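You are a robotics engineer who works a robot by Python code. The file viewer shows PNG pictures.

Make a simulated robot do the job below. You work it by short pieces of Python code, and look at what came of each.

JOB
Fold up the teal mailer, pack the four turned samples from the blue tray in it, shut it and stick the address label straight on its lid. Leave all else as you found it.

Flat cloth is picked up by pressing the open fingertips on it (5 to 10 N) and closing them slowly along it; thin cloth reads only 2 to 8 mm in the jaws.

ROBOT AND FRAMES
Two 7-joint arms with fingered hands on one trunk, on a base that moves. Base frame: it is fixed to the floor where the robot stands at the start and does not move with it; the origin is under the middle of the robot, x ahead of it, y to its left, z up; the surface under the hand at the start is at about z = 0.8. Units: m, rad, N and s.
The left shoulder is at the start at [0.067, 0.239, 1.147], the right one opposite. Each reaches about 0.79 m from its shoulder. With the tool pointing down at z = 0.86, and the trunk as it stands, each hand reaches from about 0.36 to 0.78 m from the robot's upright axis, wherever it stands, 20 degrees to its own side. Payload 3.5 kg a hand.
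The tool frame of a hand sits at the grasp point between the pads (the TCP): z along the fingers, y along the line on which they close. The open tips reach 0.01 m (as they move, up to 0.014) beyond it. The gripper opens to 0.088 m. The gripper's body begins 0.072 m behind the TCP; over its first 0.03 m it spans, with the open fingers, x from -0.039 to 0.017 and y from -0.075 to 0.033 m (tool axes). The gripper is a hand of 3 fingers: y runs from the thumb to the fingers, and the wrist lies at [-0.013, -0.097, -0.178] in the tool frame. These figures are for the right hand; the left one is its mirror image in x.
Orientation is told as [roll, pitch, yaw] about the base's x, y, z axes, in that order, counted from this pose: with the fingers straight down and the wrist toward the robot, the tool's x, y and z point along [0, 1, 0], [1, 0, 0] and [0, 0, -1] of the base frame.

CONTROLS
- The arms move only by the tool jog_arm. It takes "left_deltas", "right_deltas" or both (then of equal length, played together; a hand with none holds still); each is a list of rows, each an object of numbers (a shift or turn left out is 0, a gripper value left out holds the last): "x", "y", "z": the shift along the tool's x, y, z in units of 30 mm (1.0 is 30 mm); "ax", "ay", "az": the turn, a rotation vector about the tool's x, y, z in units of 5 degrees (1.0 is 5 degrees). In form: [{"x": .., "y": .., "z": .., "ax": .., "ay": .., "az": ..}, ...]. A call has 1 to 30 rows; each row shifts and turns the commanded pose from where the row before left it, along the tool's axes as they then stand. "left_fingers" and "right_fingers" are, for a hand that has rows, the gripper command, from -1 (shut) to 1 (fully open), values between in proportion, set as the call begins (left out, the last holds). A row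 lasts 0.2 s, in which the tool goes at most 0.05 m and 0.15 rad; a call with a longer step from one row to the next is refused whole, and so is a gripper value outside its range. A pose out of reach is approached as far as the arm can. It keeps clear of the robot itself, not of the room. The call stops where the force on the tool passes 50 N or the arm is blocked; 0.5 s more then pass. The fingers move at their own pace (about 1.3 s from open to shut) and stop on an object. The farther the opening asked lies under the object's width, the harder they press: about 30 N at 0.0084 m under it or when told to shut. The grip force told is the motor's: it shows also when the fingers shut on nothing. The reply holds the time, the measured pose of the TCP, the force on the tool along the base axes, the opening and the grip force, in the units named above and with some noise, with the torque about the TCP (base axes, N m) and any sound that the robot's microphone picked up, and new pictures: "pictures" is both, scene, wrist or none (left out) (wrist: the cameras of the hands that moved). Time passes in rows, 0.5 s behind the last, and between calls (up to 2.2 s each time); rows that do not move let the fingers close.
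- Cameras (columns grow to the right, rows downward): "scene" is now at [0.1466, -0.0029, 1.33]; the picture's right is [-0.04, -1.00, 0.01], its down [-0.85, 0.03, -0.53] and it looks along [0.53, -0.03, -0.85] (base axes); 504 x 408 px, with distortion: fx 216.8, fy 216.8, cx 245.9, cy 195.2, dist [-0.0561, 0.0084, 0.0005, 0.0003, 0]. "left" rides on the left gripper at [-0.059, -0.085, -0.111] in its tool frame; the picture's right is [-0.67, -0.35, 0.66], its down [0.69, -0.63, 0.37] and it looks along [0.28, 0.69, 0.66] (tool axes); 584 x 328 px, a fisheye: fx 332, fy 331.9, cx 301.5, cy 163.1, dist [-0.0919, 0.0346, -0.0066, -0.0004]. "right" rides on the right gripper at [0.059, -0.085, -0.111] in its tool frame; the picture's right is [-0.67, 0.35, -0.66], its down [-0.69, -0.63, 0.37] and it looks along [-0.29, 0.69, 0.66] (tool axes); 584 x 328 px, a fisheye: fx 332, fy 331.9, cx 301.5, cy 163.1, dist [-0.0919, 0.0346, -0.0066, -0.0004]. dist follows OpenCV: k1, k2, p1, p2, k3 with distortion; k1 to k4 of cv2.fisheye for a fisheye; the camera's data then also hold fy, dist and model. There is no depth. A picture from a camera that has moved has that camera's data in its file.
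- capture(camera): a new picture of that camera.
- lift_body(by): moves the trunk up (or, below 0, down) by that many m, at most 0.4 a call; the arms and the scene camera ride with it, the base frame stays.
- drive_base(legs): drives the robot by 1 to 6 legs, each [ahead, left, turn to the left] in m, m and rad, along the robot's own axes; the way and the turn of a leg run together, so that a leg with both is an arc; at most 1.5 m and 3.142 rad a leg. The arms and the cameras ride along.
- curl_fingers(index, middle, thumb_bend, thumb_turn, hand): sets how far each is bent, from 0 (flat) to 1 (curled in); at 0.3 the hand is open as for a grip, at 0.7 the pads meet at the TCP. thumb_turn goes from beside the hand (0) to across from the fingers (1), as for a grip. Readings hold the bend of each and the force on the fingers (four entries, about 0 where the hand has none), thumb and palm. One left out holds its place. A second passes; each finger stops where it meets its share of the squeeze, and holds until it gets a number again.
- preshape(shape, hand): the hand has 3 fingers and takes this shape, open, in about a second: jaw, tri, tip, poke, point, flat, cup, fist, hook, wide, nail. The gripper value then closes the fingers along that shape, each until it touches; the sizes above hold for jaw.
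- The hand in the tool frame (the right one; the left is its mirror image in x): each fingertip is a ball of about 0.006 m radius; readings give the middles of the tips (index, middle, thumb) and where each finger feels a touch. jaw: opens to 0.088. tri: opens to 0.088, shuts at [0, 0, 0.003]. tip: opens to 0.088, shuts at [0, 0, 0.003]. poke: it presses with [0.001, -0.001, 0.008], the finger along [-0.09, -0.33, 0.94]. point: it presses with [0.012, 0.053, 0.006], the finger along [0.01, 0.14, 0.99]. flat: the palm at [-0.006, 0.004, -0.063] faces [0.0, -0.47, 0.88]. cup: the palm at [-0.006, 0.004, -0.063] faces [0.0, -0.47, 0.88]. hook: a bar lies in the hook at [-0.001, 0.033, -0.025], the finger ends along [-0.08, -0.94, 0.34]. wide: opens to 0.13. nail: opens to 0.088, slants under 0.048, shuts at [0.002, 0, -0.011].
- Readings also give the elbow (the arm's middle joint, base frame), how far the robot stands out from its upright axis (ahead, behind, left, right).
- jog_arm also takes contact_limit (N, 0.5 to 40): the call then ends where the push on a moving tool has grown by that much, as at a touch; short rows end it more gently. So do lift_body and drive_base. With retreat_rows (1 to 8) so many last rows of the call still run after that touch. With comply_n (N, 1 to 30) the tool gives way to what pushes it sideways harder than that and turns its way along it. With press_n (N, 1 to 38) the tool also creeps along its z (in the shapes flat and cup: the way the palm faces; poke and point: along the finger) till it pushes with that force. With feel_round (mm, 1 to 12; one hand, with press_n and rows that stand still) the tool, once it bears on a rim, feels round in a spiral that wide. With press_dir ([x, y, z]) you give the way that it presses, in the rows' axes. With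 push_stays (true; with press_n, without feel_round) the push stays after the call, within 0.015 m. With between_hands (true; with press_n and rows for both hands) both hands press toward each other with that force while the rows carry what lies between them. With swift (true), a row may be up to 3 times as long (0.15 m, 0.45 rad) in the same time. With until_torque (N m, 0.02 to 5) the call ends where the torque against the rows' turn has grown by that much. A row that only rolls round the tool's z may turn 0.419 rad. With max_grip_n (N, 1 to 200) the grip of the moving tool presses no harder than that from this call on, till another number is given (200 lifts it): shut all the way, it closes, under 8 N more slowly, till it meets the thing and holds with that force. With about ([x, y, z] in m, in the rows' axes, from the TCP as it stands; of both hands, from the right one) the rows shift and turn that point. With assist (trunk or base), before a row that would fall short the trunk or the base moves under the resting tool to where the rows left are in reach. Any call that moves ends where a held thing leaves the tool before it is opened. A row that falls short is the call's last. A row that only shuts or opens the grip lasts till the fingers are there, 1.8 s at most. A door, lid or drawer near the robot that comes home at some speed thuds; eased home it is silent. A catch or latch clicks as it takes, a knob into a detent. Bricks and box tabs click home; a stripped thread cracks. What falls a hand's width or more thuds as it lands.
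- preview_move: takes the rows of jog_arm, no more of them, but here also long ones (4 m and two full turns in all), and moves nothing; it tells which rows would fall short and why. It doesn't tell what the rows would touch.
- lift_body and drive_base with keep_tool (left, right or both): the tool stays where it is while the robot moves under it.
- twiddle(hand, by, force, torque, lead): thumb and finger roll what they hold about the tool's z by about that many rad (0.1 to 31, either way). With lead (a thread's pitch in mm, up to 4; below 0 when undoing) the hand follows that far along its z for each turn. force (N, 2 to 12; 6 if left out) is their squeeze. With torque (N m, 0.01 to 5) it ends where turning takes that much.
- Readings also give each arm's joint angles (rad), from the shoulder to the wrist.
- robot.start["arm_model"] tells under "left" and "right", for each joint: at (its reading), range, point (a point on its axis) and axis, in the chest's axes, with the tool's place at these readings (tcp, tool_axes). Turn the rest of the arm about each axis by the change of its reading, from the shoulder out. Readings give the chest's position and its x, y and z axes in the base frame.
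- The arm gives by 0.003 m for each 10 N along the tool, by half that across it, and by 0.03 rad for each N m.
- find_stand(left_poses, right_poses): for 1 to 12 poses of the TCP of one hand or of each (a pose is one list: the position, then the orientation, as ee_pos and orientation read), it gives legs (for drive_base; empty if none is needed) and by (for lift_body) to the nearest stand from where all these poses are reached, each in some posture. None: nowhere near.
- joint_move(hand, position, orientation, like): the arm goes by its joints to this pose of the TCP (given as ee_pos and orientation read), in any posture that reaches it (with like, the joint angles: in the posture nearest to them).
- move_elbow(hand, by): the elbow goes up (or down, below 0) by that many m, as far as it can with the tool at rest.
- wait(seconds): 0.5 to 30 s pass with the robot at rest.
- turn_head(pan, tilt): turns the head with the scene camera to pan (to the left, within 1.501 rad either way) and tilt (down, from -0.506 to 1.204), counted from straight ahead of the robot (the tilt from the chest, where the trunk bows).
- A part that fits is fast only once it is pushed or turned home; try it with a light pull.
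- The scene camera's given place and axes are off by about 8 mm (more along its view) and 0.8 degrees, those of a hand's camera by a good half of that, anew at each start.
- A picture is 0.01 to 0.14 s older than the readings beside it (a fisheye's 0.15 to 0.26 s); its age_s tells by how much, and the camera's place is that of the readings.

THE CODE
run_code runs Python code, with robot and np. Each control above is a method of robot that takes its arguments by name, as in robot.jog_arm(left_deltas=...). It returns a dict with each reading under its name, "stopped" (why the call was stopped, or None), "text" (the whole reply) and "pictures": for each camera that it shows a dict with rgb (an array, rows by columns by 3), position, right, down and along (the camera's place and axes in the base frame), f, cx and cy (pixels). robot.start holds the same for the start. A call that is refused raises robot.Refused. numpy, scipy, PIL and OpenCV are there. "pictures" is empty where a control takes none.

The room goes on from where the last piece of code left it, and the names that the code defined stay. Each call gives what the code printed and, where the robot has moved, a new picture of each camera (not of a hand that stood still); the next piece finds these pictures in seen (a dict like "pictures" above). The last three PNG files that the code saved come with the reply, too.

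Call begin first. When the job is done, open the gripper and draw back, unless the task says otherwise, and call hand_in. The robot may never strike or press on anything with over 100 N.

Request:
begin()

```text
The code runs in /workdir/runs/start0.
time_s: 0.0
left_ee_pos: [0.3995, 0.2427, 1.0039]
left_orientation: [0.0, 0.002, 0.003]
left_contact_force: [0.0, -0.3, 1.0]
left_wrist_torque: [0.06, -0.01, 0.0]
left_opening: 0.0877
left_gripper_force: 0.1
left_shape: jaw
left_bend: [0.3, 0.3, 0.3, 0.97]
left_finger forces: [0.0, 0.0, 0.1, 0.0, 0.0, 0.1]
left_fingertips: [[-0.0049, 0.0495, 0.0018], [0.0089, 0.0501, 0.0028], [0.0, -0.0499, 0.0007]]
left_joint angles: [0.801, 1.403, -0.428, 2.517, 1.662, -1.866, 1.817]
left_elbow: [0.1876, 0.5156, 1.1277]
right_ee_pos: [0.4848, -0.1697, 1.0767]
right_orientation: [0.001, 0.001, -0.001]
right_contact_force: [0.1, 0.0, -0.4]
right_wrist_torque: [-0.03, -0.01, -0.04]
right_opening: 0.0874
right_gripper_force: 0.1
right_shape: jaw
right_bend: [0.3, 0.3, 0.3, 0.97]
right_finger forces: [0.0, 0.0, 0.0, 0.0, 0.1, 0.1]
right_fingertips: [[0.0047, 0.0486, 0.0019], [-0.0089, 0.0502, 0.0028], [0.0007, -0.0503, 0.0007]]
right_joint angles: [1.784, 1.295, -1.286, 2.161, -2.356, 1.637, -2.304]
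right_elbow: [0.2679, -0.4464, 1.2542]
trunk travel left (down, up): [-0.225, 0.23]
robot x, y, heading: [-0.0, -0.0015, -0.002]
stands out: [0.549, 0.23, 0.579, 0.512]
chest position: [0.0154, -0.0002, 1.1484]
chest axes: [[0.9897, 0.0, -0.143], [0.0, 1.0, -0.0003], [0.143, 0.0003, 0.9897]]
head pan, tilt: [-0.04, 0.873]
at 0 s; pictures: scene, right, left
```

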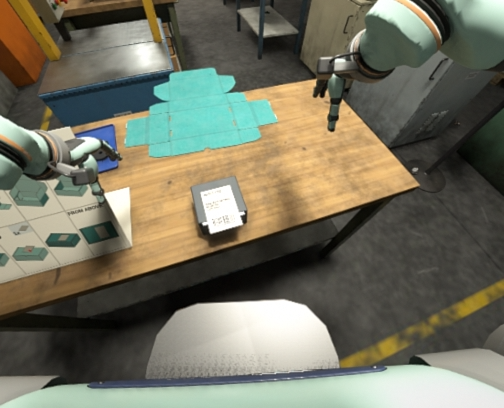

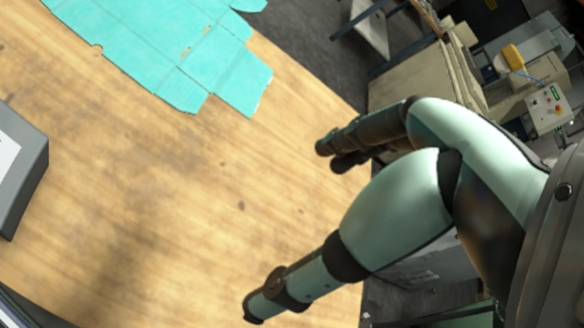

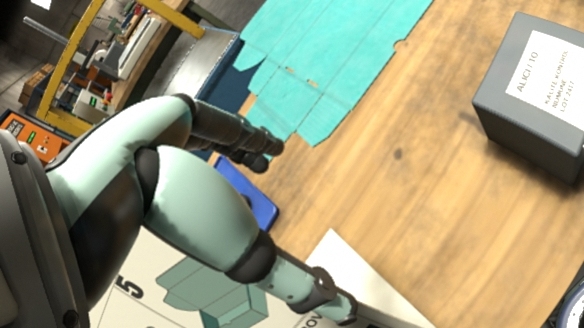

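```python
import cv2, os
from PIL import Image
print(robot.start.keys())
for k,v in robot.start['pictures'].items():
    print(k, {kk:(vv if kk!='rgb' else vv.shape) for kk,vv in v.items()})
print(robot.start['arm_model'])
def save(img,name,scale=1,crop=None):
    a=img
    if crop is not None:
        x0,y0,x1,y1=crop; a=a[y0:y1,x0:x1]
    if scale!=1:
        a=cv2.resize(np.ascontiguousarray(a),None,fx=scale,fy=scale,interpolation=cv2.INTER_CUBIC)
    Image.fromarray(a).save(name)
save(robot.start['pictures']['scene']['rgb'],'a.png',3)
print(os.getcwd())
```

```text
dict_keys(['stopped', 'text', 'time_s', 'left_ee_pos', 'left_orientation', 'left_contact_force', 'left_wrist_torque', 'left_opening', 'left_gripper_force', 'left_shape', 'left_bend', 'left_finger forces', 'left_fingertips', 'left_joint angles', 'left_elbow', 'right_ee_pos', 'right_orientation', 'right_contact_force', 'right_wrist_torque', 'right_opening', 'right_gripper_force', 'right_shape', 'right_bend', 'right_finger forces', 'right_fingertips', 'right_joint angles', 'right_elbow', 'trunk travel left (down, up)', 'robot x, y, heading', 'stands out', 'chest position', 'chest axes', 'head pan, tilt', 'pictures', 'arm_model'])
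scene {'position': array([ 0.1466, -0.0029,  1.33  ]), 'right': array([-0.0399, -0.9992,  0.0061]), 'down': array([-0.8496,  0.0307, -0.5265]), 'along': array([ 0.5259, -0.0262, -0.8501]), 'f': 216.8, 'cx': 245.9, 'cy': 195.2, 'fy': 216.8, 'dist': array([-0.0561,  0.0084,  0.0005,  0.0003,  0.    ]), 'model': 'radial', 'age_s': 0.043, 'rgb': (408, 504, 3)}
right {'position': array([ 0.4003, -0.1114,  1.1878]), 'right': array([ 0.3487, -0.671 ,  0.6545]), 'down': array([-0.6307, -0.6844, -0.3656]), 'along': array([ 0.6932, -0.2853, -0.6619]), 'f': 332.0, 'cx': 301.5, 'cy': 163.1, 'fy': 331.9, 'dist': array([-0.0919,  0.0346, -0.0066, -0.0004]), 'model': 'fisheye', 'age_s': 0.255, 'rgb': (328, 584, 3)}
left {'position': array([0.3141, 0.1849, 1.1143]), 'right': array([-0.3491, -0.6705, -0.6547]), 'down': array([-0.631 ,  0.6847, -0.3648]), 'along': array([ 0.6929,  0.2856, -0.662 ]), 'f': 332.0, 'cx': 301.5, 'cy': 163.1, 'fy': 331.9, 'dist': array([-0.0919,  0.0346, -0.0066, -0.0004]), 'model': 'fisheye', 'age_s': 0.2, 'rgb': (328, 584, 3)}
{'left': {'at': [0.80058, 1.40307, -0.42691, 2.51676, 1.66208, -1.86576, 1.81759], 'range': [[-1.15192, 2.96706], [-0.40143, 2.56563], [-2.56563, 2.56563], [0.03491, 2.51327], [-2.86234, 2.86234], [-2.86234, 2.86234], [-3.00197, 3.00197]], 'point': [[0.0367, 0.1726, 0.0009], [0.051, 0.2382, 0.0068], [0.0802, 0.3237, 0.0036], [0.1744, 0.5144, 0.0057], [0.2249, 0.4375, 0.0327], [0.276, 0.2548, 0.0752], [0.3151, 0.2549, 0.0366]], 'axis': [[0.0009, -0.9552, -0.2958], [0.6944, -0.2123, 0.6876], [-0.3237, -0.9455, 0.0349], [0.2976, -0.1368, -0.9448], [-0.2629, 0.9397, -0.2188], [-0.9464, 0.2105, -0.245], [-0.7108, -0.0008, 0.7034]], 'slides': [False, False, False, False, False, False, False], 'tcp': [0.3976, 0.2423, -0.0867], 'tool_axes': [[-0.0011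, 1.0, 0.0], [0.9895, 0.0011, 0.1443], [0.1443, 0.0002, -0.9895]]}, 'right': {'at': [1.78338, 1.29538, -1.28578, 2.16089, -2.35602, 1.6366, -2.30453], 'range': [[-1.15192, 2.96706], [-0.40143, 2.56563], [-2.56563, 2.56563], [0.03491, 2.51327], [-2.86234, 2.86234], [-2.86234, 2.86234], [-3.00197, 3.00197]], 'point': [[0.0367, -0.1734, 0.0008], [0.0561, -0.2337, 0.0239], [0.1041, -0.303, 0.0563], [0.237, -0.4466, 0.1398], [0.2896, -0.3679, 0.1553], [0.3496, -0.1831, 0.1605], [0.3887, -0.1831, 0.1218]], 'axis': [[-0.0008, -0.9554, 0.2952], [0.2135, -0.2886, -0.9334], [0.531, -0.7677, 0.3588], [-0.4355, 0.1161, 0.8927], [0.3085, 0.9508, 0.0269], [-0.097, 0.5804, -0.8086], [0.7107, 0.0005, -0.7035]], 'slides': [False, False, False, False, False, False, False], 'tcp': [0.4711, -0.1703, -0.0015], 'tool_axes': [[-0.0001, 1.0, 0.0006], [0.9896, 0.0, 0.1442], [0.1442, 0.0006, -0.9896]]}}
/workdir/runs/start0
at 0 s; pictures: a.png
```

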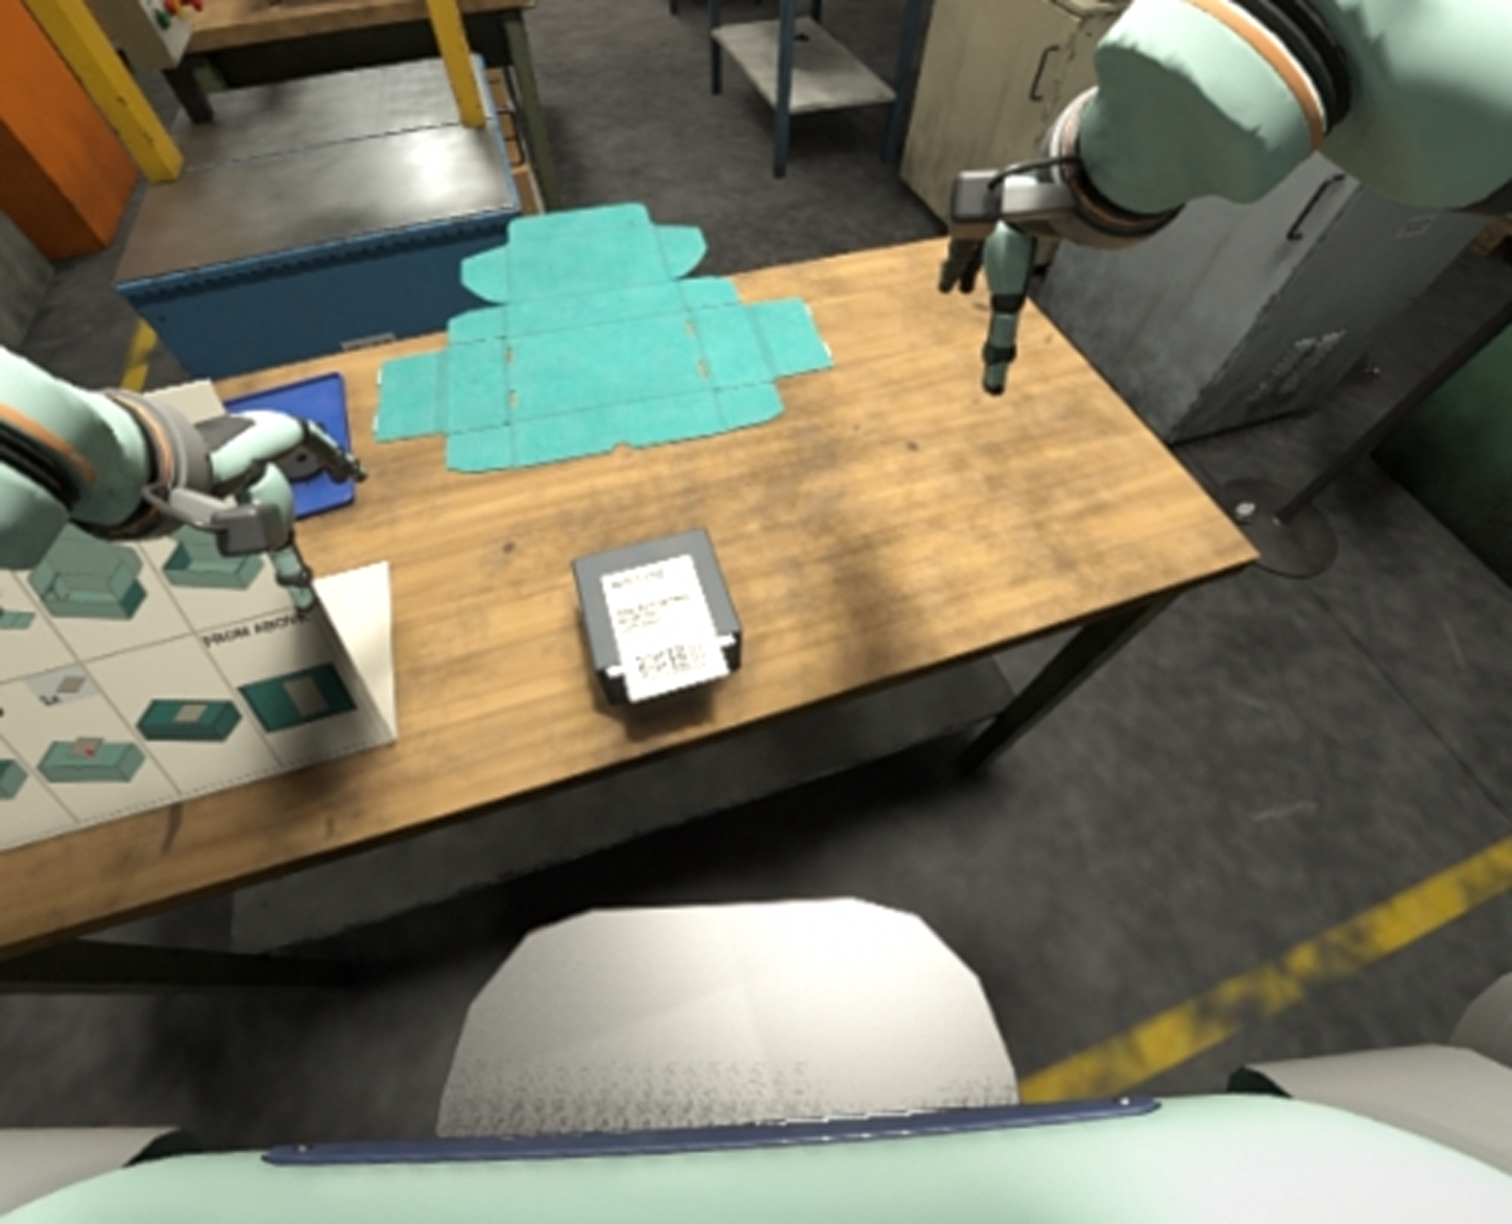

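```python
from scipy.spatial.transform import Rotation as Rot, Slerp
np.set_printoptions(precision=4,suppress=True,linewidth=160)
R0=np.array([[0,1,0],[1,0,0],[0,0,-1.]]).T
S={'r':robot.start}
def upd(r):
    if 'left_ee_pos' in r: S['r']=r
    return r
def rpy2R(o): return Rot.from_euler('xyz',o).as_matrix()@R0
def R2rpy(R): return Rot.from_matrix(R@R0.T).as_euler('xyz')
def pose(h):
    r=S['r']; return np.array(r[h+'_ee_pos']), rpy2R(r[h+'_orientation'])
def rows_between(p0,Ra,p1,Rb,n=None,step=0.03,astep=0.12):
    d=np.linalg.norm(p1-p0); rv=Rot.from_matrix(Ra.T@Rb).as_rotvec(); a=np.linalg.norm(rv)
    if n is None: n=max(1,int(np.ceil(d/step)),int(np.ceil(a/astep)))
    return [(p0+(p1-p0)*(i+1)/n, Ra@Rot.from_rotvec(rv*(i+1)/n).as_matrix()) for i in range(n)]
def to_rows(p0,Ra,poses):
    rows=[]
    for p,R in poses:
        d=Ra.T@(p-p0)/0.03; rv=Rot.from_matrix(Ra.T@R).as_rotvec()/np.radians(5)
        rows.append(dict(x=float(d[0]),y=float(d[1]),z=float(d[2]),ax=float(rv[0]),ay=float(rv[1]),az=float(rv[2])))
        p0,Ra=p,R
    return rows
def brief(r,hs=('left','right')):
    s=f"t={r['time_s']} stopped={r['stopped']}"
    for h in hs:
        s+=f"\n {h}: p={r[h+'_ee_pos']} o={r[h+'_orientation']} F={r[h+'_contact_force']} open={r[h+'_opening']} g={r[h+'_gripper_force']}"
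    for l in r['text'].split('\n'):
        if any(w in l.lower() for w in ('sound','heard','click','thud','short','touch')): s+='\n  !'+l
    print(s)
def goto(h,p=None,R=None,step=0.03,astep=0.12,fingers=None,quiet=False,**kw):
    p0,Ra=pose(h)
    p=p0 if p is None else np.array(p,float); R=Ra if R is None else R
    ps=rows_between(p0,Ra,p,R,step=step,astep=astep); rows=to_rows(p0,Ra,ps)
    for i in range(0,len(rows),30):
        a={h+'_deltas':rows[i:i+30]}
        if fingers is not None: a[h+'_fingers']=fingers
        r=upd(robot.jog_arm(**a,**kw))
        if r['stopped']: break
    if not quiet: brief(r,(h,))
    return r
def ray(c,u,v):
    K=np.array([[c['f'],0,c['cx']],[0,c['fy'],c['cy']],[0,0,1.]])
    pt=np.array([[[u,v]]],float)
    if c['model']=='fisheye': n=cv2.fisheye.undistortPoints(pt,K,np.array(c['dist'],float))[0,0]
    else: n=cv2.undistortPoints(pt,K,np.array(c['dist'],float))[0,0]
    d=np.array(c['right'])*n[0]+np.array(c['down'])*n[1]+np.array(c['along'])
    return np.array(c['position']),d/np.linalg.norm(d)
def hit(c,u,v,z=0.8):
    o,d=ray(c,u,v); return o+d*(z-o[2])/d[2]
def proj(c,P):
    P=np.atleast_2d(np.array(P,float))-np.array(c['position'])
    X=np.stack([P@c['right'],P@c['down'],P@c['along']],1)
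    x=X[:,0]/X[:,2]; y=X[:,1]/X[:,2]; d=c['dist']
    if c['model']=='fisheye':
        rr=np.hypot(X[:,0],X[:,1])+1e-12; th=np.arctan2(rr,X[:,2])
        td=th*(1+d[0]*th**2+d[1]*th**4+d[2]*th**6+d[3]*th**8)
        xd=X[:,0]/rr*td; yd=X[:,1]/rr*td
    else:
        r2=x*x+y*y; k=1+d[0]*r2+d[1]*r2**2+d[4]*r2**3
        xd=x*k+2*d[2]*x*y+d[3]*(r2+2*x*x); yd=y*k+d[2]*(r2+2*y*y)+2*d[3]*x*y
    return np.stack([c['f']*xd+c['cx'],c['fy']*yd+c['cy']],1)
def cap(cam):
    r=robot.capture(camera=cam); upd(r); return r['pictures'][cam]
c=robot.start['pictures']['scene']
for n,(u,v) in dict(tabFR=(1257,557),tabFL=(0,950),tabBR=(950,238),tabBL=(215,380),bFL=(449,470),bFR=(783,412),bL=(376,440),bR=(832,365),lidL=(510,222),lidR=(640,203),cardFR=(395,742),cardBR=(388,563),trayR=(352,500),trayB=(340,374)).items():
    print(n,hit(c,u/3,v/3))
p,R=pose('left')
r=goto('left',p+[0,0.0,0.15])
print(r['text'])
r=upd(robot.turn_head(pan=0.75,tilt=0.7))
save(r['pictures']['scene']['rgb'],'a.png',3)
```

```text
tabFR [ 0.49   -0.5538  0.8   ]
tabFL [0.174  0.5465 0.8   ]
tabBR [ 1.0708 -0.3589  0.8   ]
tabBL [0.7997 0.6201 0.8   ]
bFL [0.634  0.2892 0.8   ]
bFR [ 0.7083 -0.0809  0.8   ]
bL [0.6836 0.3832 0.8   ]
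bR [ 0.7886 -0.1476  0.8   ]
lidL [1.136  0.3004 0.8   ]
lidR [1.1804 0.105  0.8   ]
cardFR [0.3297 0.2765 0.8   ]
cardBR [0.5135 0.3266 0.8   ]
trayR [0.5964 0.3863 0.8   ]
trayB [0.7998 0.4597 0.8   ]
t=2.2 stopped=None
 left: p=[0.3964, 0.2422, 1.1556] o=[-0.001, 0.004, 0.003] F=[-0.5, -0.5, -0.4] open=0.0877 g=0.0
time_s: 2.2
left_ee_pos: [0.3964, 0.2422, 1.1556]
left_orientation: [-0.001, 0.004, 0.003]
left_contact_force: [-0.5, -0.5, -0.4]
left_wrist_torque: [0.02, -0.02, 0.02]
left_opening: 0.0877
left_gripper_force: 0.0
left_shape: jaw
left_bend: [0.3, 0.3, 0.3, 0.97]
left_finger forces: [0.1, 0.0, 0.0, 0.0, 0.1, 0.1]
left_fingertips: [[-0.0049, 0.0495, 0.0018], [0.0089, 0.0501, 0.0028], [0.0, -0.0499, 0.0007]]
left_joint angles: [1.398, 1.532, -0.473, 2.316, 2.293, -2.093, 1.859]
left_elbow: [0.2019, 0.5006, 1.2193]
right_ee_pos: [0.4853, -0.1698, 1.0765]
right_orientation: [0.001, 0.002, -0.001]
right_contact_force: [0.2, 0.4, -0.1]
right_wrist_torque: [0.02, 0.0, -0.01]
right_opening: 0.0875
right_gripper_force: 0.2
right_shape: jaw
right_bend: [0.3, 0.3, 0.3, 0.97]
right_finger forces: [0.0, 0.0, 0.0, 0.1, 0.0, 0.0]
right_fingertips: [[0.0047, 0.0486, 0.0019], [-0.0089, 0.0502, 0.0028], [0.0007, -0.0503, 0.0007]]
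right_joint angles: [1.799, 1.3, -1.279, 2.161, -2.346, 1.648, -2.316]
right_elbow: [0.2703, -0.4463, 1.2501]
left joints allow a turn about the tool's z of: [1.396, -0.873]
trunk travel left (down, up): [-0.225, 0.23]
robot x, y, heading: [-0.0, -0.0015, -0.002]
stands out: [0.549, 0.23, 0.567, 0.512]
chest position: [0.0178, 0.001, 1.143]
chest axes: [[0.9888, 0.0, -0.1491], [0.0, 1.0, -0.0002], [0.1491, 0.0002, 0.9888]]
head pan, tilt: [-0.04, 0.873]
at 4 s; pictures: scene, left, a.png
```

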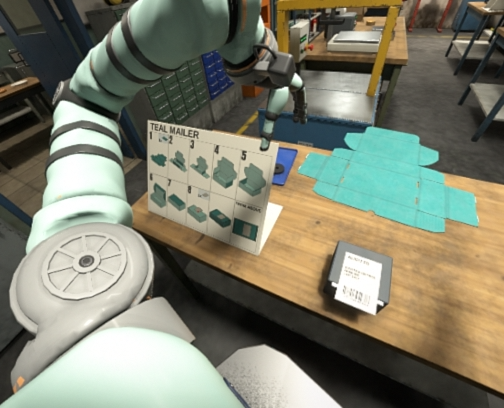

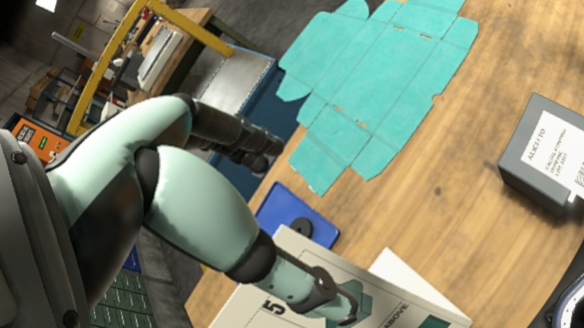

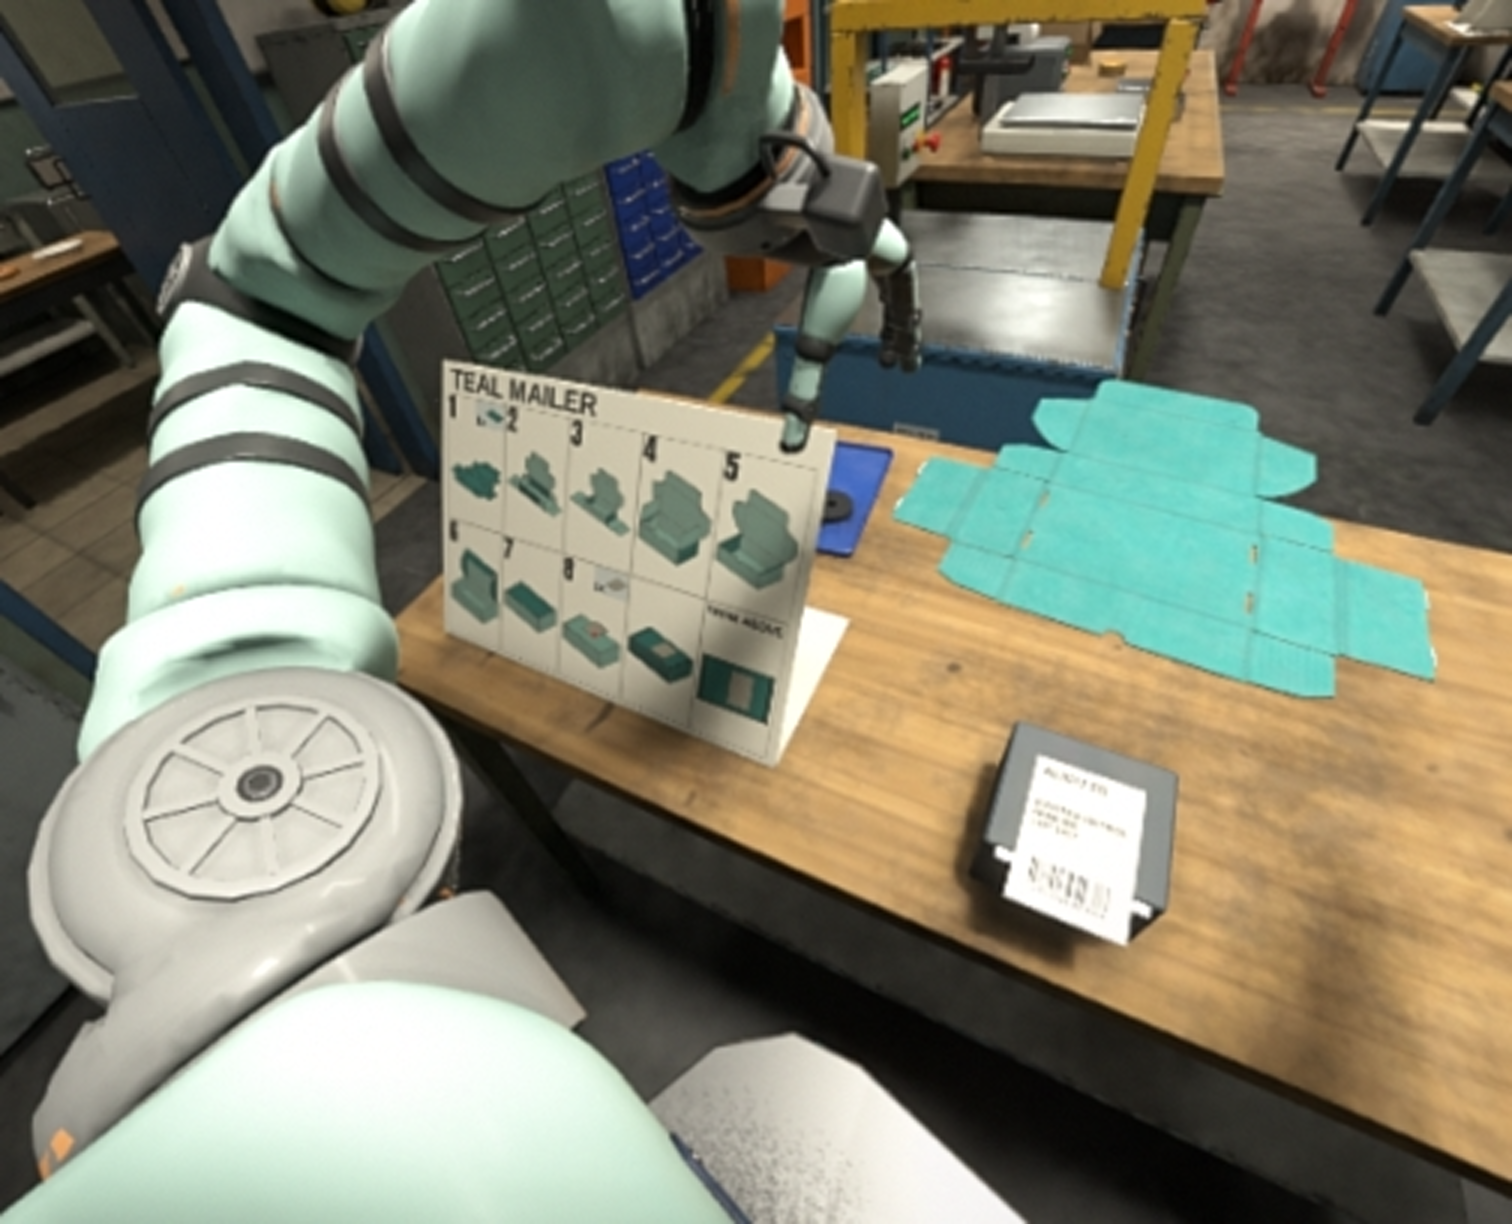

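```python
c=seen['scene']
for n,(u,v) in dict(cardBL=(446,632),cardBR=(777,763),cardBack=(848,620),tabFL=(392,630)).items(): print(n,hit(c,u/3,v/3))
r=upd(robot.turn_head(pan=-1.4,tilt=0.7)); a=r['pictures']['scene']['rgb']
r=upd(robot.turn_head(pan=1.5,tilt=0.9)); b=r['pictures']['scene']['rgb']
r=upd(robot.turn_head(pan=0.2,tilt=0.4)); d=r['pictures']['scene']['rgb']
save(a,'a.png',2);save(b,'b.png',2);save(d,'c.png',2)
```

```text
cardBL [0.2177 0.6802 0.8   ]
cardBR [0.3375 0.2762 0.8   ]
cardBack [0.5153 0.327  0.8   ]
tabFL [0.1758 0.7384 0.8   ]
at 11 s; pictures: scene, a.png, b.png, c.png
```

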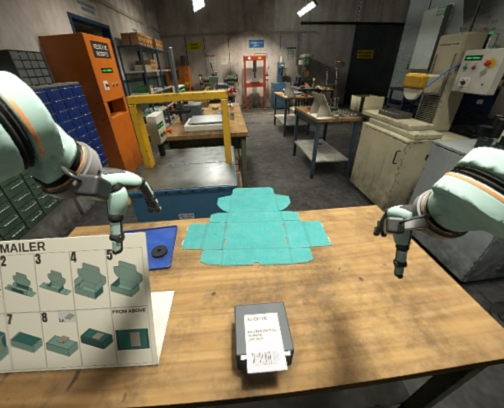

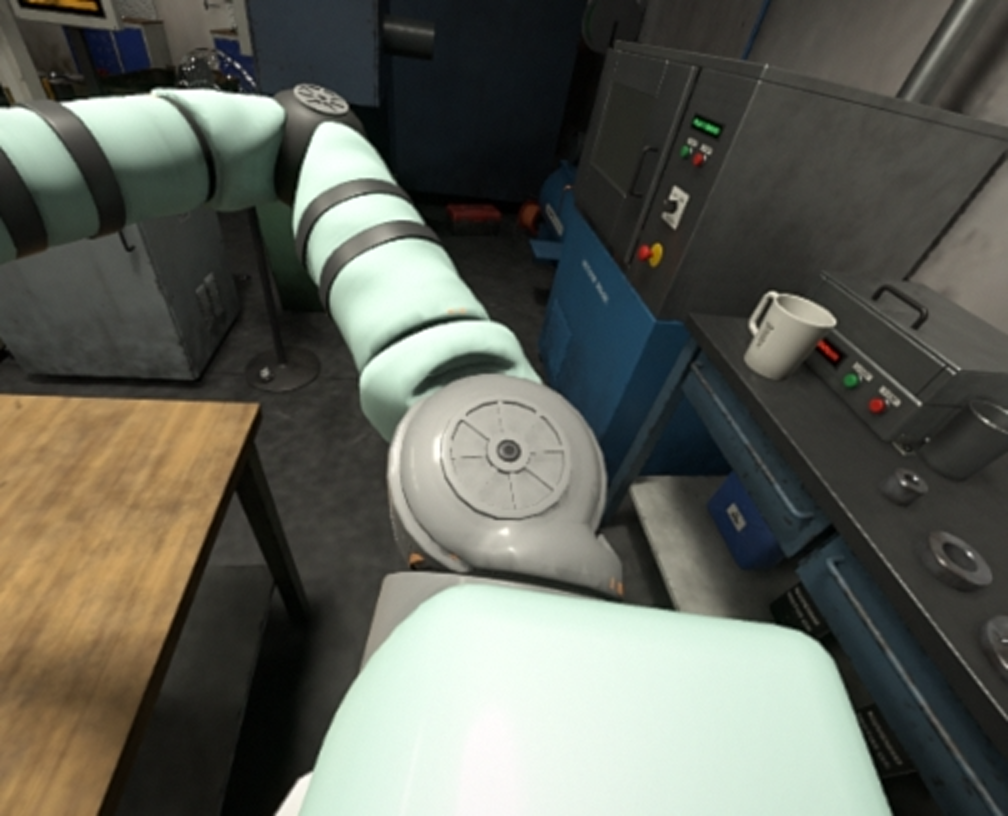

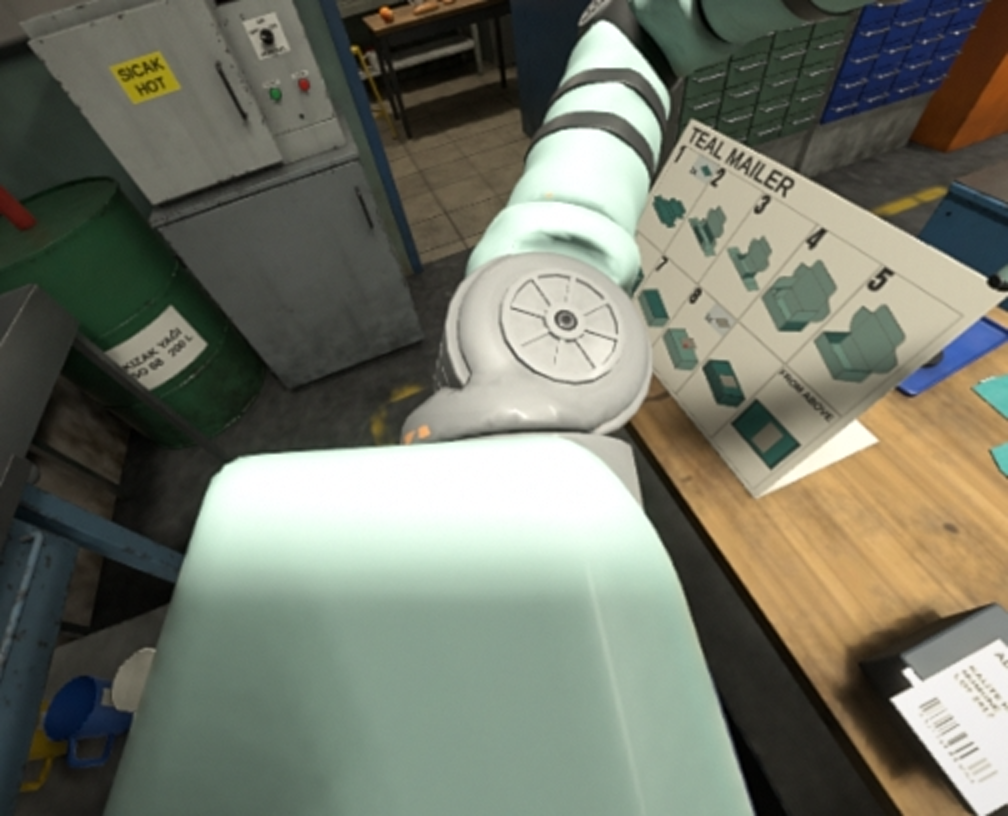

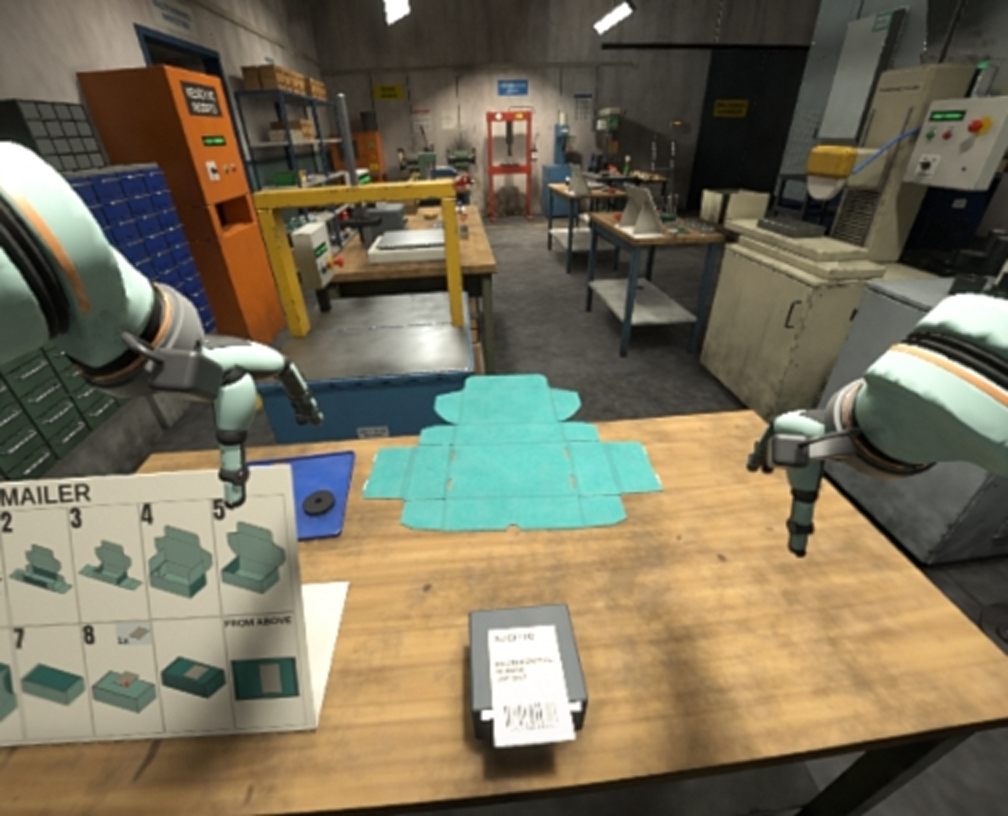

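```python
from scipy.optimize import least_squares
AM=robot.start['arm_model']
def chest(r=None):
    r=r or S['r']; return np.array(r['chest position']), np.array(r['chest axes']).T
def fk_chest(h,q):
    m=AM[h]; Rr=np.eye(3); t=np.zeros(3); pts=[]
    for i in range(7):
        a=np.array(m['axis'][i]); a=a/np.linalg.norm(a); p=np.array(m['point'][i])
        pts.append(Rr@p+t)
        Ri=Rot.from_rotvec(a*(q[i]-m['at'][i])).as_matrix()
        t=Rr@(p-Ri@p)+t; Rr=Rr@Ri
    return Rr@np.array(m['tcp'])+t, Rr@np.array(m['tool_axes']).T, np.array(pts)
def fk(h,q,ch=None):
    cp,cR=ch or chest(); p,R,pts=fk_chest(h,q); return cp+cR@p, cR@R, cp+pts@cR.T
for h in ('left','right'):
    p,R,pts=fk(h,S['r'][h+'_joint angles']); print(p,pose(h)[0],R2rpy(R)); print(pts)
def ik(h,p,R,q0=None,ch=None,w=0.003):
    q0=np.array(S['r'][h+'_joint angles'] if q0 is None else q0); rg=np.array(AM[h]['range'])
    q0=np.clip(q0,rg[:,0]+0.021,rg[:,1]-0.021)
    def f(q):
        pp,RR,_=fk(h,q,ch); return np.r_[pp-p,0.2*Rot.from_matrix(R.T@RR).as_rotvec(),w*(q-q0)]
    s=least_squares(f,q0,bounds=(rg[:,0]+0.02,rg[:,1]-0.02))
    return s.x,np.linalg.norm(s.fun[:6])
def preview(h,p,R):
    p0,Ra=pose(h)
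    rows=to_rows(p0,Ra,rows_between(p0,Ra,np.array(p,float),R,step=0.05,astep=0.15))
    if len(rows)>30: rows=to_rows(p0,Ra,rows_between(p0,Ra,np.array(p,float),R,n=30))
    return robot.preview_move(**{h+'_deltas':rows})['text']
c=seen['scene']
# card top corners by triangulation is done later; try poses
for p,o in [([0.24,0.33,1.08],[0,0,0.7]),([0.24,0.36,1.05],[0,0,0.5]),([0.26,0.22,1.0],[0,0,0.8])]:
    print(p,o,preview('left',p,rpy2R(o)))
```

```text
[0.3929 0.2429 1.1583] [0.3959 0.2426 1.1552] [-0.0014 -0.0001  0.0022]
[[0.054  0.1737 1.1384]
 [0.0757 0.2362 1.1511]
 [0.1077 0.3193 1.1668]
 [0.202  0.5019 1.2217]
 [0.2462 0.4313 1.2691]
 [0.2959 0.2556 1.336 ]
 [0.329  0.2557 1.2922]]
[ 0.482  -0.1689  1.0791] [ 0.4851 -0.1698  1.0767] [-0.001  -0.0005  0.0023]
[[ 0.054  -0.1723  1.1384]
 [ 0.0766 -0.2325  1.1586]
 [ 0.1285 -0.3018  1.1843]
 [ 0.2713 -0.4454  1.2495]
 [ 0.3253 -0.3666  1.2585]
 [ 0.385  -0.1817  1.2569]
 [ 0.4182 -0.1817  1.213 ]]
[0.24, 0.33, 1.08] [0, 0, 0.7] left hand would fall short: row 2, 3, 4, 5 (row 2: joint 4 at its end (1 is at the shoulder); short by 0.009 m and 0.035 rad; the last pose is in reach with the trunk moved by -0.1 m; with assist the robot looks for a place from which the rows are in reach)
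left fingertips at the last pose, as now bent (base frame): [[0.283, 0.358, 1.076], [0.275, 0.369, 1.075], [0.204, 0.298, 1.077]]
[0.24, 0.36, 1.05] [0, 0, 0.5] left hand would fall short: row 2, 3, 4, 5 (row 2: joint 4 at its end (1 is at the shoulder); short by 0.01 m and 0.017 rad; the last pose is in reach with the trunk moved by -0.15 m; with assist the robot looks for a place from which the rows are in reach)
left fingertips at the last pose, as now bent (base frame): [[0.288, 0.379, 1.046], [0.282, 0.392, 1.045], [0.198, 0.337, 1.047]]
[0.26, 0.22, 1.0] [0, 0, 0.8] left hand would fall short: row 2, 3, 4, 5, 6 (row 2: joint 4 at its end (1 is at the shoulder); short by 0.016 m and 0.07 rad; the last pose is in reach with the trunk moved by -0.15 m; with assist the robot looks for a place from which the rows are in reach)
left fingertips at the last pose, as now bent (base frame): [[0.3, 0.252, 0.997], [0.291, 0.262, 0.996], [0.227, 0.185, 0.997]]
at 11 s; pictures: scene
```

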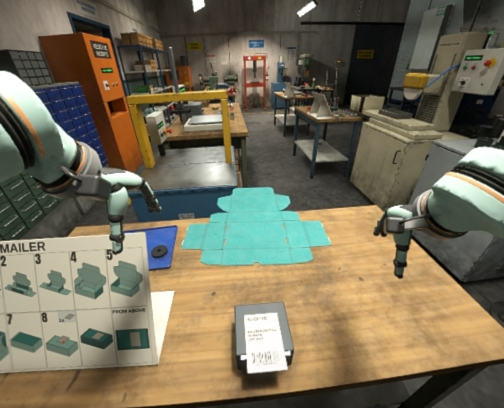

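```python
r=upd(robot.drive_base(legs=[[0,0,0.28],[0,-0.3,0]])); brief(r); print(r['robot x, y, heading'])
r=upd(robot.turn_head(pan=0.0,tilt=0.85))
TH=0.28
def Rz(a): return Rot.from_euler('z',a).as_matrix()
def Ry(a): return Rot.from_euler('y',a).as_matrix()
def Rx(a): return Rot.from_euler('x',a).as_matrix()
RT=Rz(TH)
def T2B(p): return RT@np.array(p,float)
def B2T(p): return RT.T@np.array(p,float)
for p,yaw,pt in [([0.33,0.2,1.03],0.7,-0.5),([0.30,0.15,1.03],0.8,-0.5),([0.33,0.25,1.03],0.6,-0.4)]:
    print(preview('left',T2B(p),RT@Rz(yaw)@Ry(pt)@R0))
print(B2T(pose('left')[0]))
```

```text
t=13.8 stopped=None
 left: p=[0.3955, 0.0542, 1.1568] o=[0.004, 0.002, 0.285] F=[0.7, -0.1, 0.5] open=0.0877 g=0.1
 right: p=[0.5962, -0.315, 1.0768] o=[0.005, 0.002, 0.284] F=[1.3, -0.5, 0.6] open=0.0875 g=0.0
[0.0827, -0.2863, 0.281]
left hand would fall short: row 3, 4, 5, 6 (row 3: joint 4 at its end (1 is at the shoulder); short by 0.02 m and 0.052 rad; the last pose is in reach with the trunk moved by 0.05 m; with assist the robot looks for a place from which the rows are in reach)
left fingertips at the last pose, as now bent (base frame): [[0.291, 0.318, 1.051], [0.28, 0.327, 1.051], [0.238, 0.249, 1.005]]
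left hand would fall short: row 3, 4, 5, 6, 7 (row 3: joint 4 at its end (1 is at the shoulder); short by 0.032 m and 0.122 rad; the last pose is in reach with the trunk moved by 0.15 m; with assist the robot looks for a place from which the rows are in reach)
left fingertips at the last pose, as now bent (base frame): [[0.272, 0.265, 1.051], [0.261, 0.273, 1.051], [0.227, 0.19, 1.005]]
every row is in reach
left fingertips at the last pose, as now bent (base frame): [[0.282, 0.365, 1.047], [0.272, 0.375, 1.046], [0.219, 0.298, 1.009]]
[ 0.3955 -0.0537  1.1558]
at 15 s; pictures: scene, right, left
```

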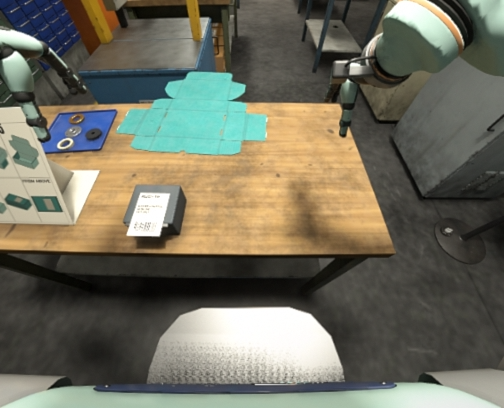

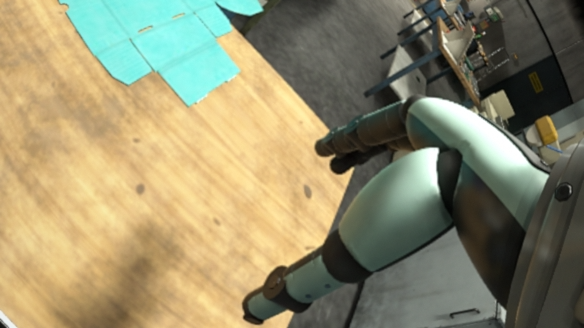

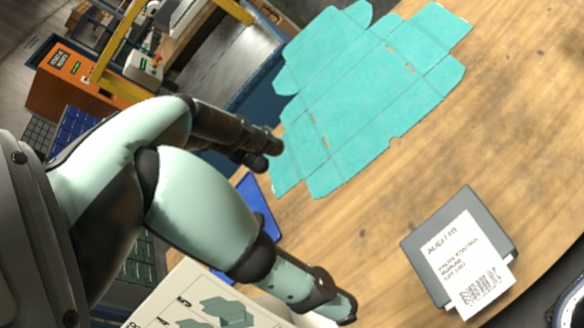

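```python
Rg=RT@Rz(0.6)@Ry(-0.4)@R0
goto('left',T2B([0.33,0.25,1.12]),Rg)
r=goto('left',T2B([0.32,0.27,1.04]),Rg)
c=cap('left'); save(c['rgb'],'a.png',3)
```

```text
t=18.7 stopped=None
 left: p=[0.2508, 0.3336, 1.1203] o=[-0.002, -0.396, 0.881] F=[-0.4, -0.7, -0.2] open=0.0877 g=0.0
t=19.7 stopped=None
 left: p=[0.2328, 0.3474, 1.0391] o=[0.001, -0.404, 0.878] F=[-0.3, -0.5, -0.2] open=0.0877 g=0.0
at 20 s; pictures: scene, left, a.png
```

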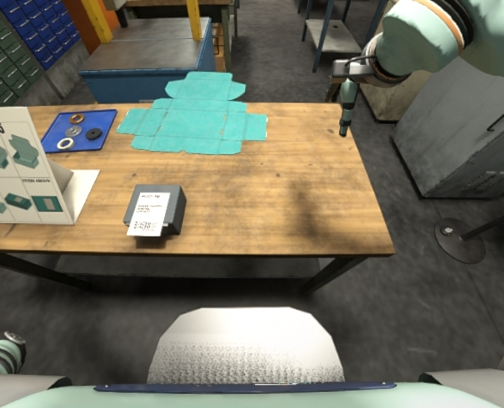

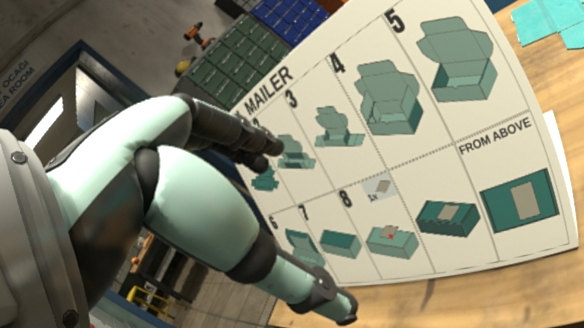

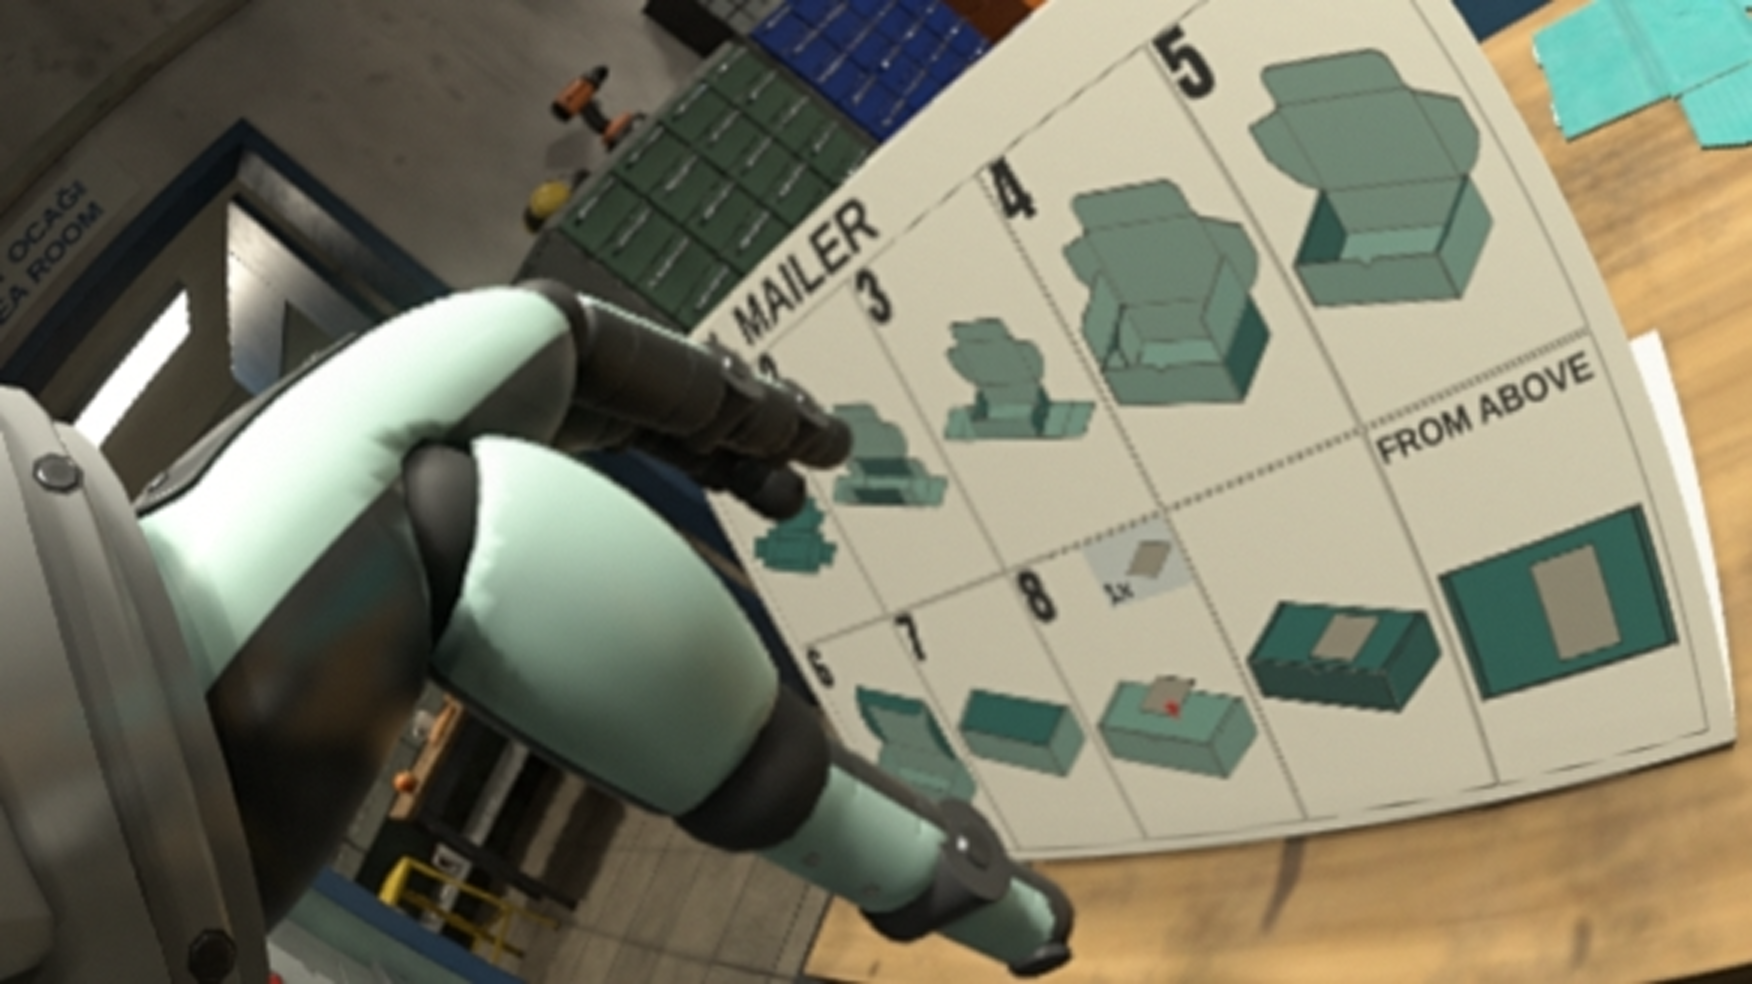

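```python
card1=c
def rectify(c,origin,ex,ey,w,h,res=0.0005):
    nx,ny=int(w/res),int(h/res)
    gx,gy=np.meshgrid(np.arange(nx)*res,np.arange(ny)*res)
    P=np.array(origin)+gx.reshape(-1,1)*np.array(ex)+gy.reshape(-1,1)*np.array(ey)
    uv=proj(c,P).astype(np.float32).reshape(ny,nx,2)
    return cv2.remap(np.ascontiguousarray(c['rgb']),uv[...,0],uv[...,1],cv2.INTER_CUBIC)
Rg=RT@Rz(0.6)@Ry(-0.4)@R0
r=goto('left',T2B([0.33,0.44,1.02]),Rg)
card2=cap('left'); 
r=goto('left',T2B([0.33,0.51,1.0]),RT@Rz(0.55)@Ry(-0.4)@R0)
card3=cap('left')
up=np.array([0.34,0,0.94]); o=np.array([0.4,0.6,0.8])+up*0.29
for n,cc in zip('abc',(card1,card2,card3)):
    save(rectify(cc,T2B(o),T2B([0,-1,0]),T2B(-up),0.45,0.3,0.0003),n+'.png')
```

```text
t=21.3 stopped=None
 left: p=[0.1966, 0.5129, 1.0189] o=[0.002, -0.397, 0.877] F=[0.4, -0.3, 0.3] open=0.0877 g=0.0
t=22.4 stopped=None
 left: p=[0.1725, 0.5828, 1.0013] o=[-0.001, -0.401, 0.834] F=[-0.1, 0.0, 0.1] open=0.0877 g=0.1
at 22 s; pictures: scene, left, a.png, b.png, c.png
```

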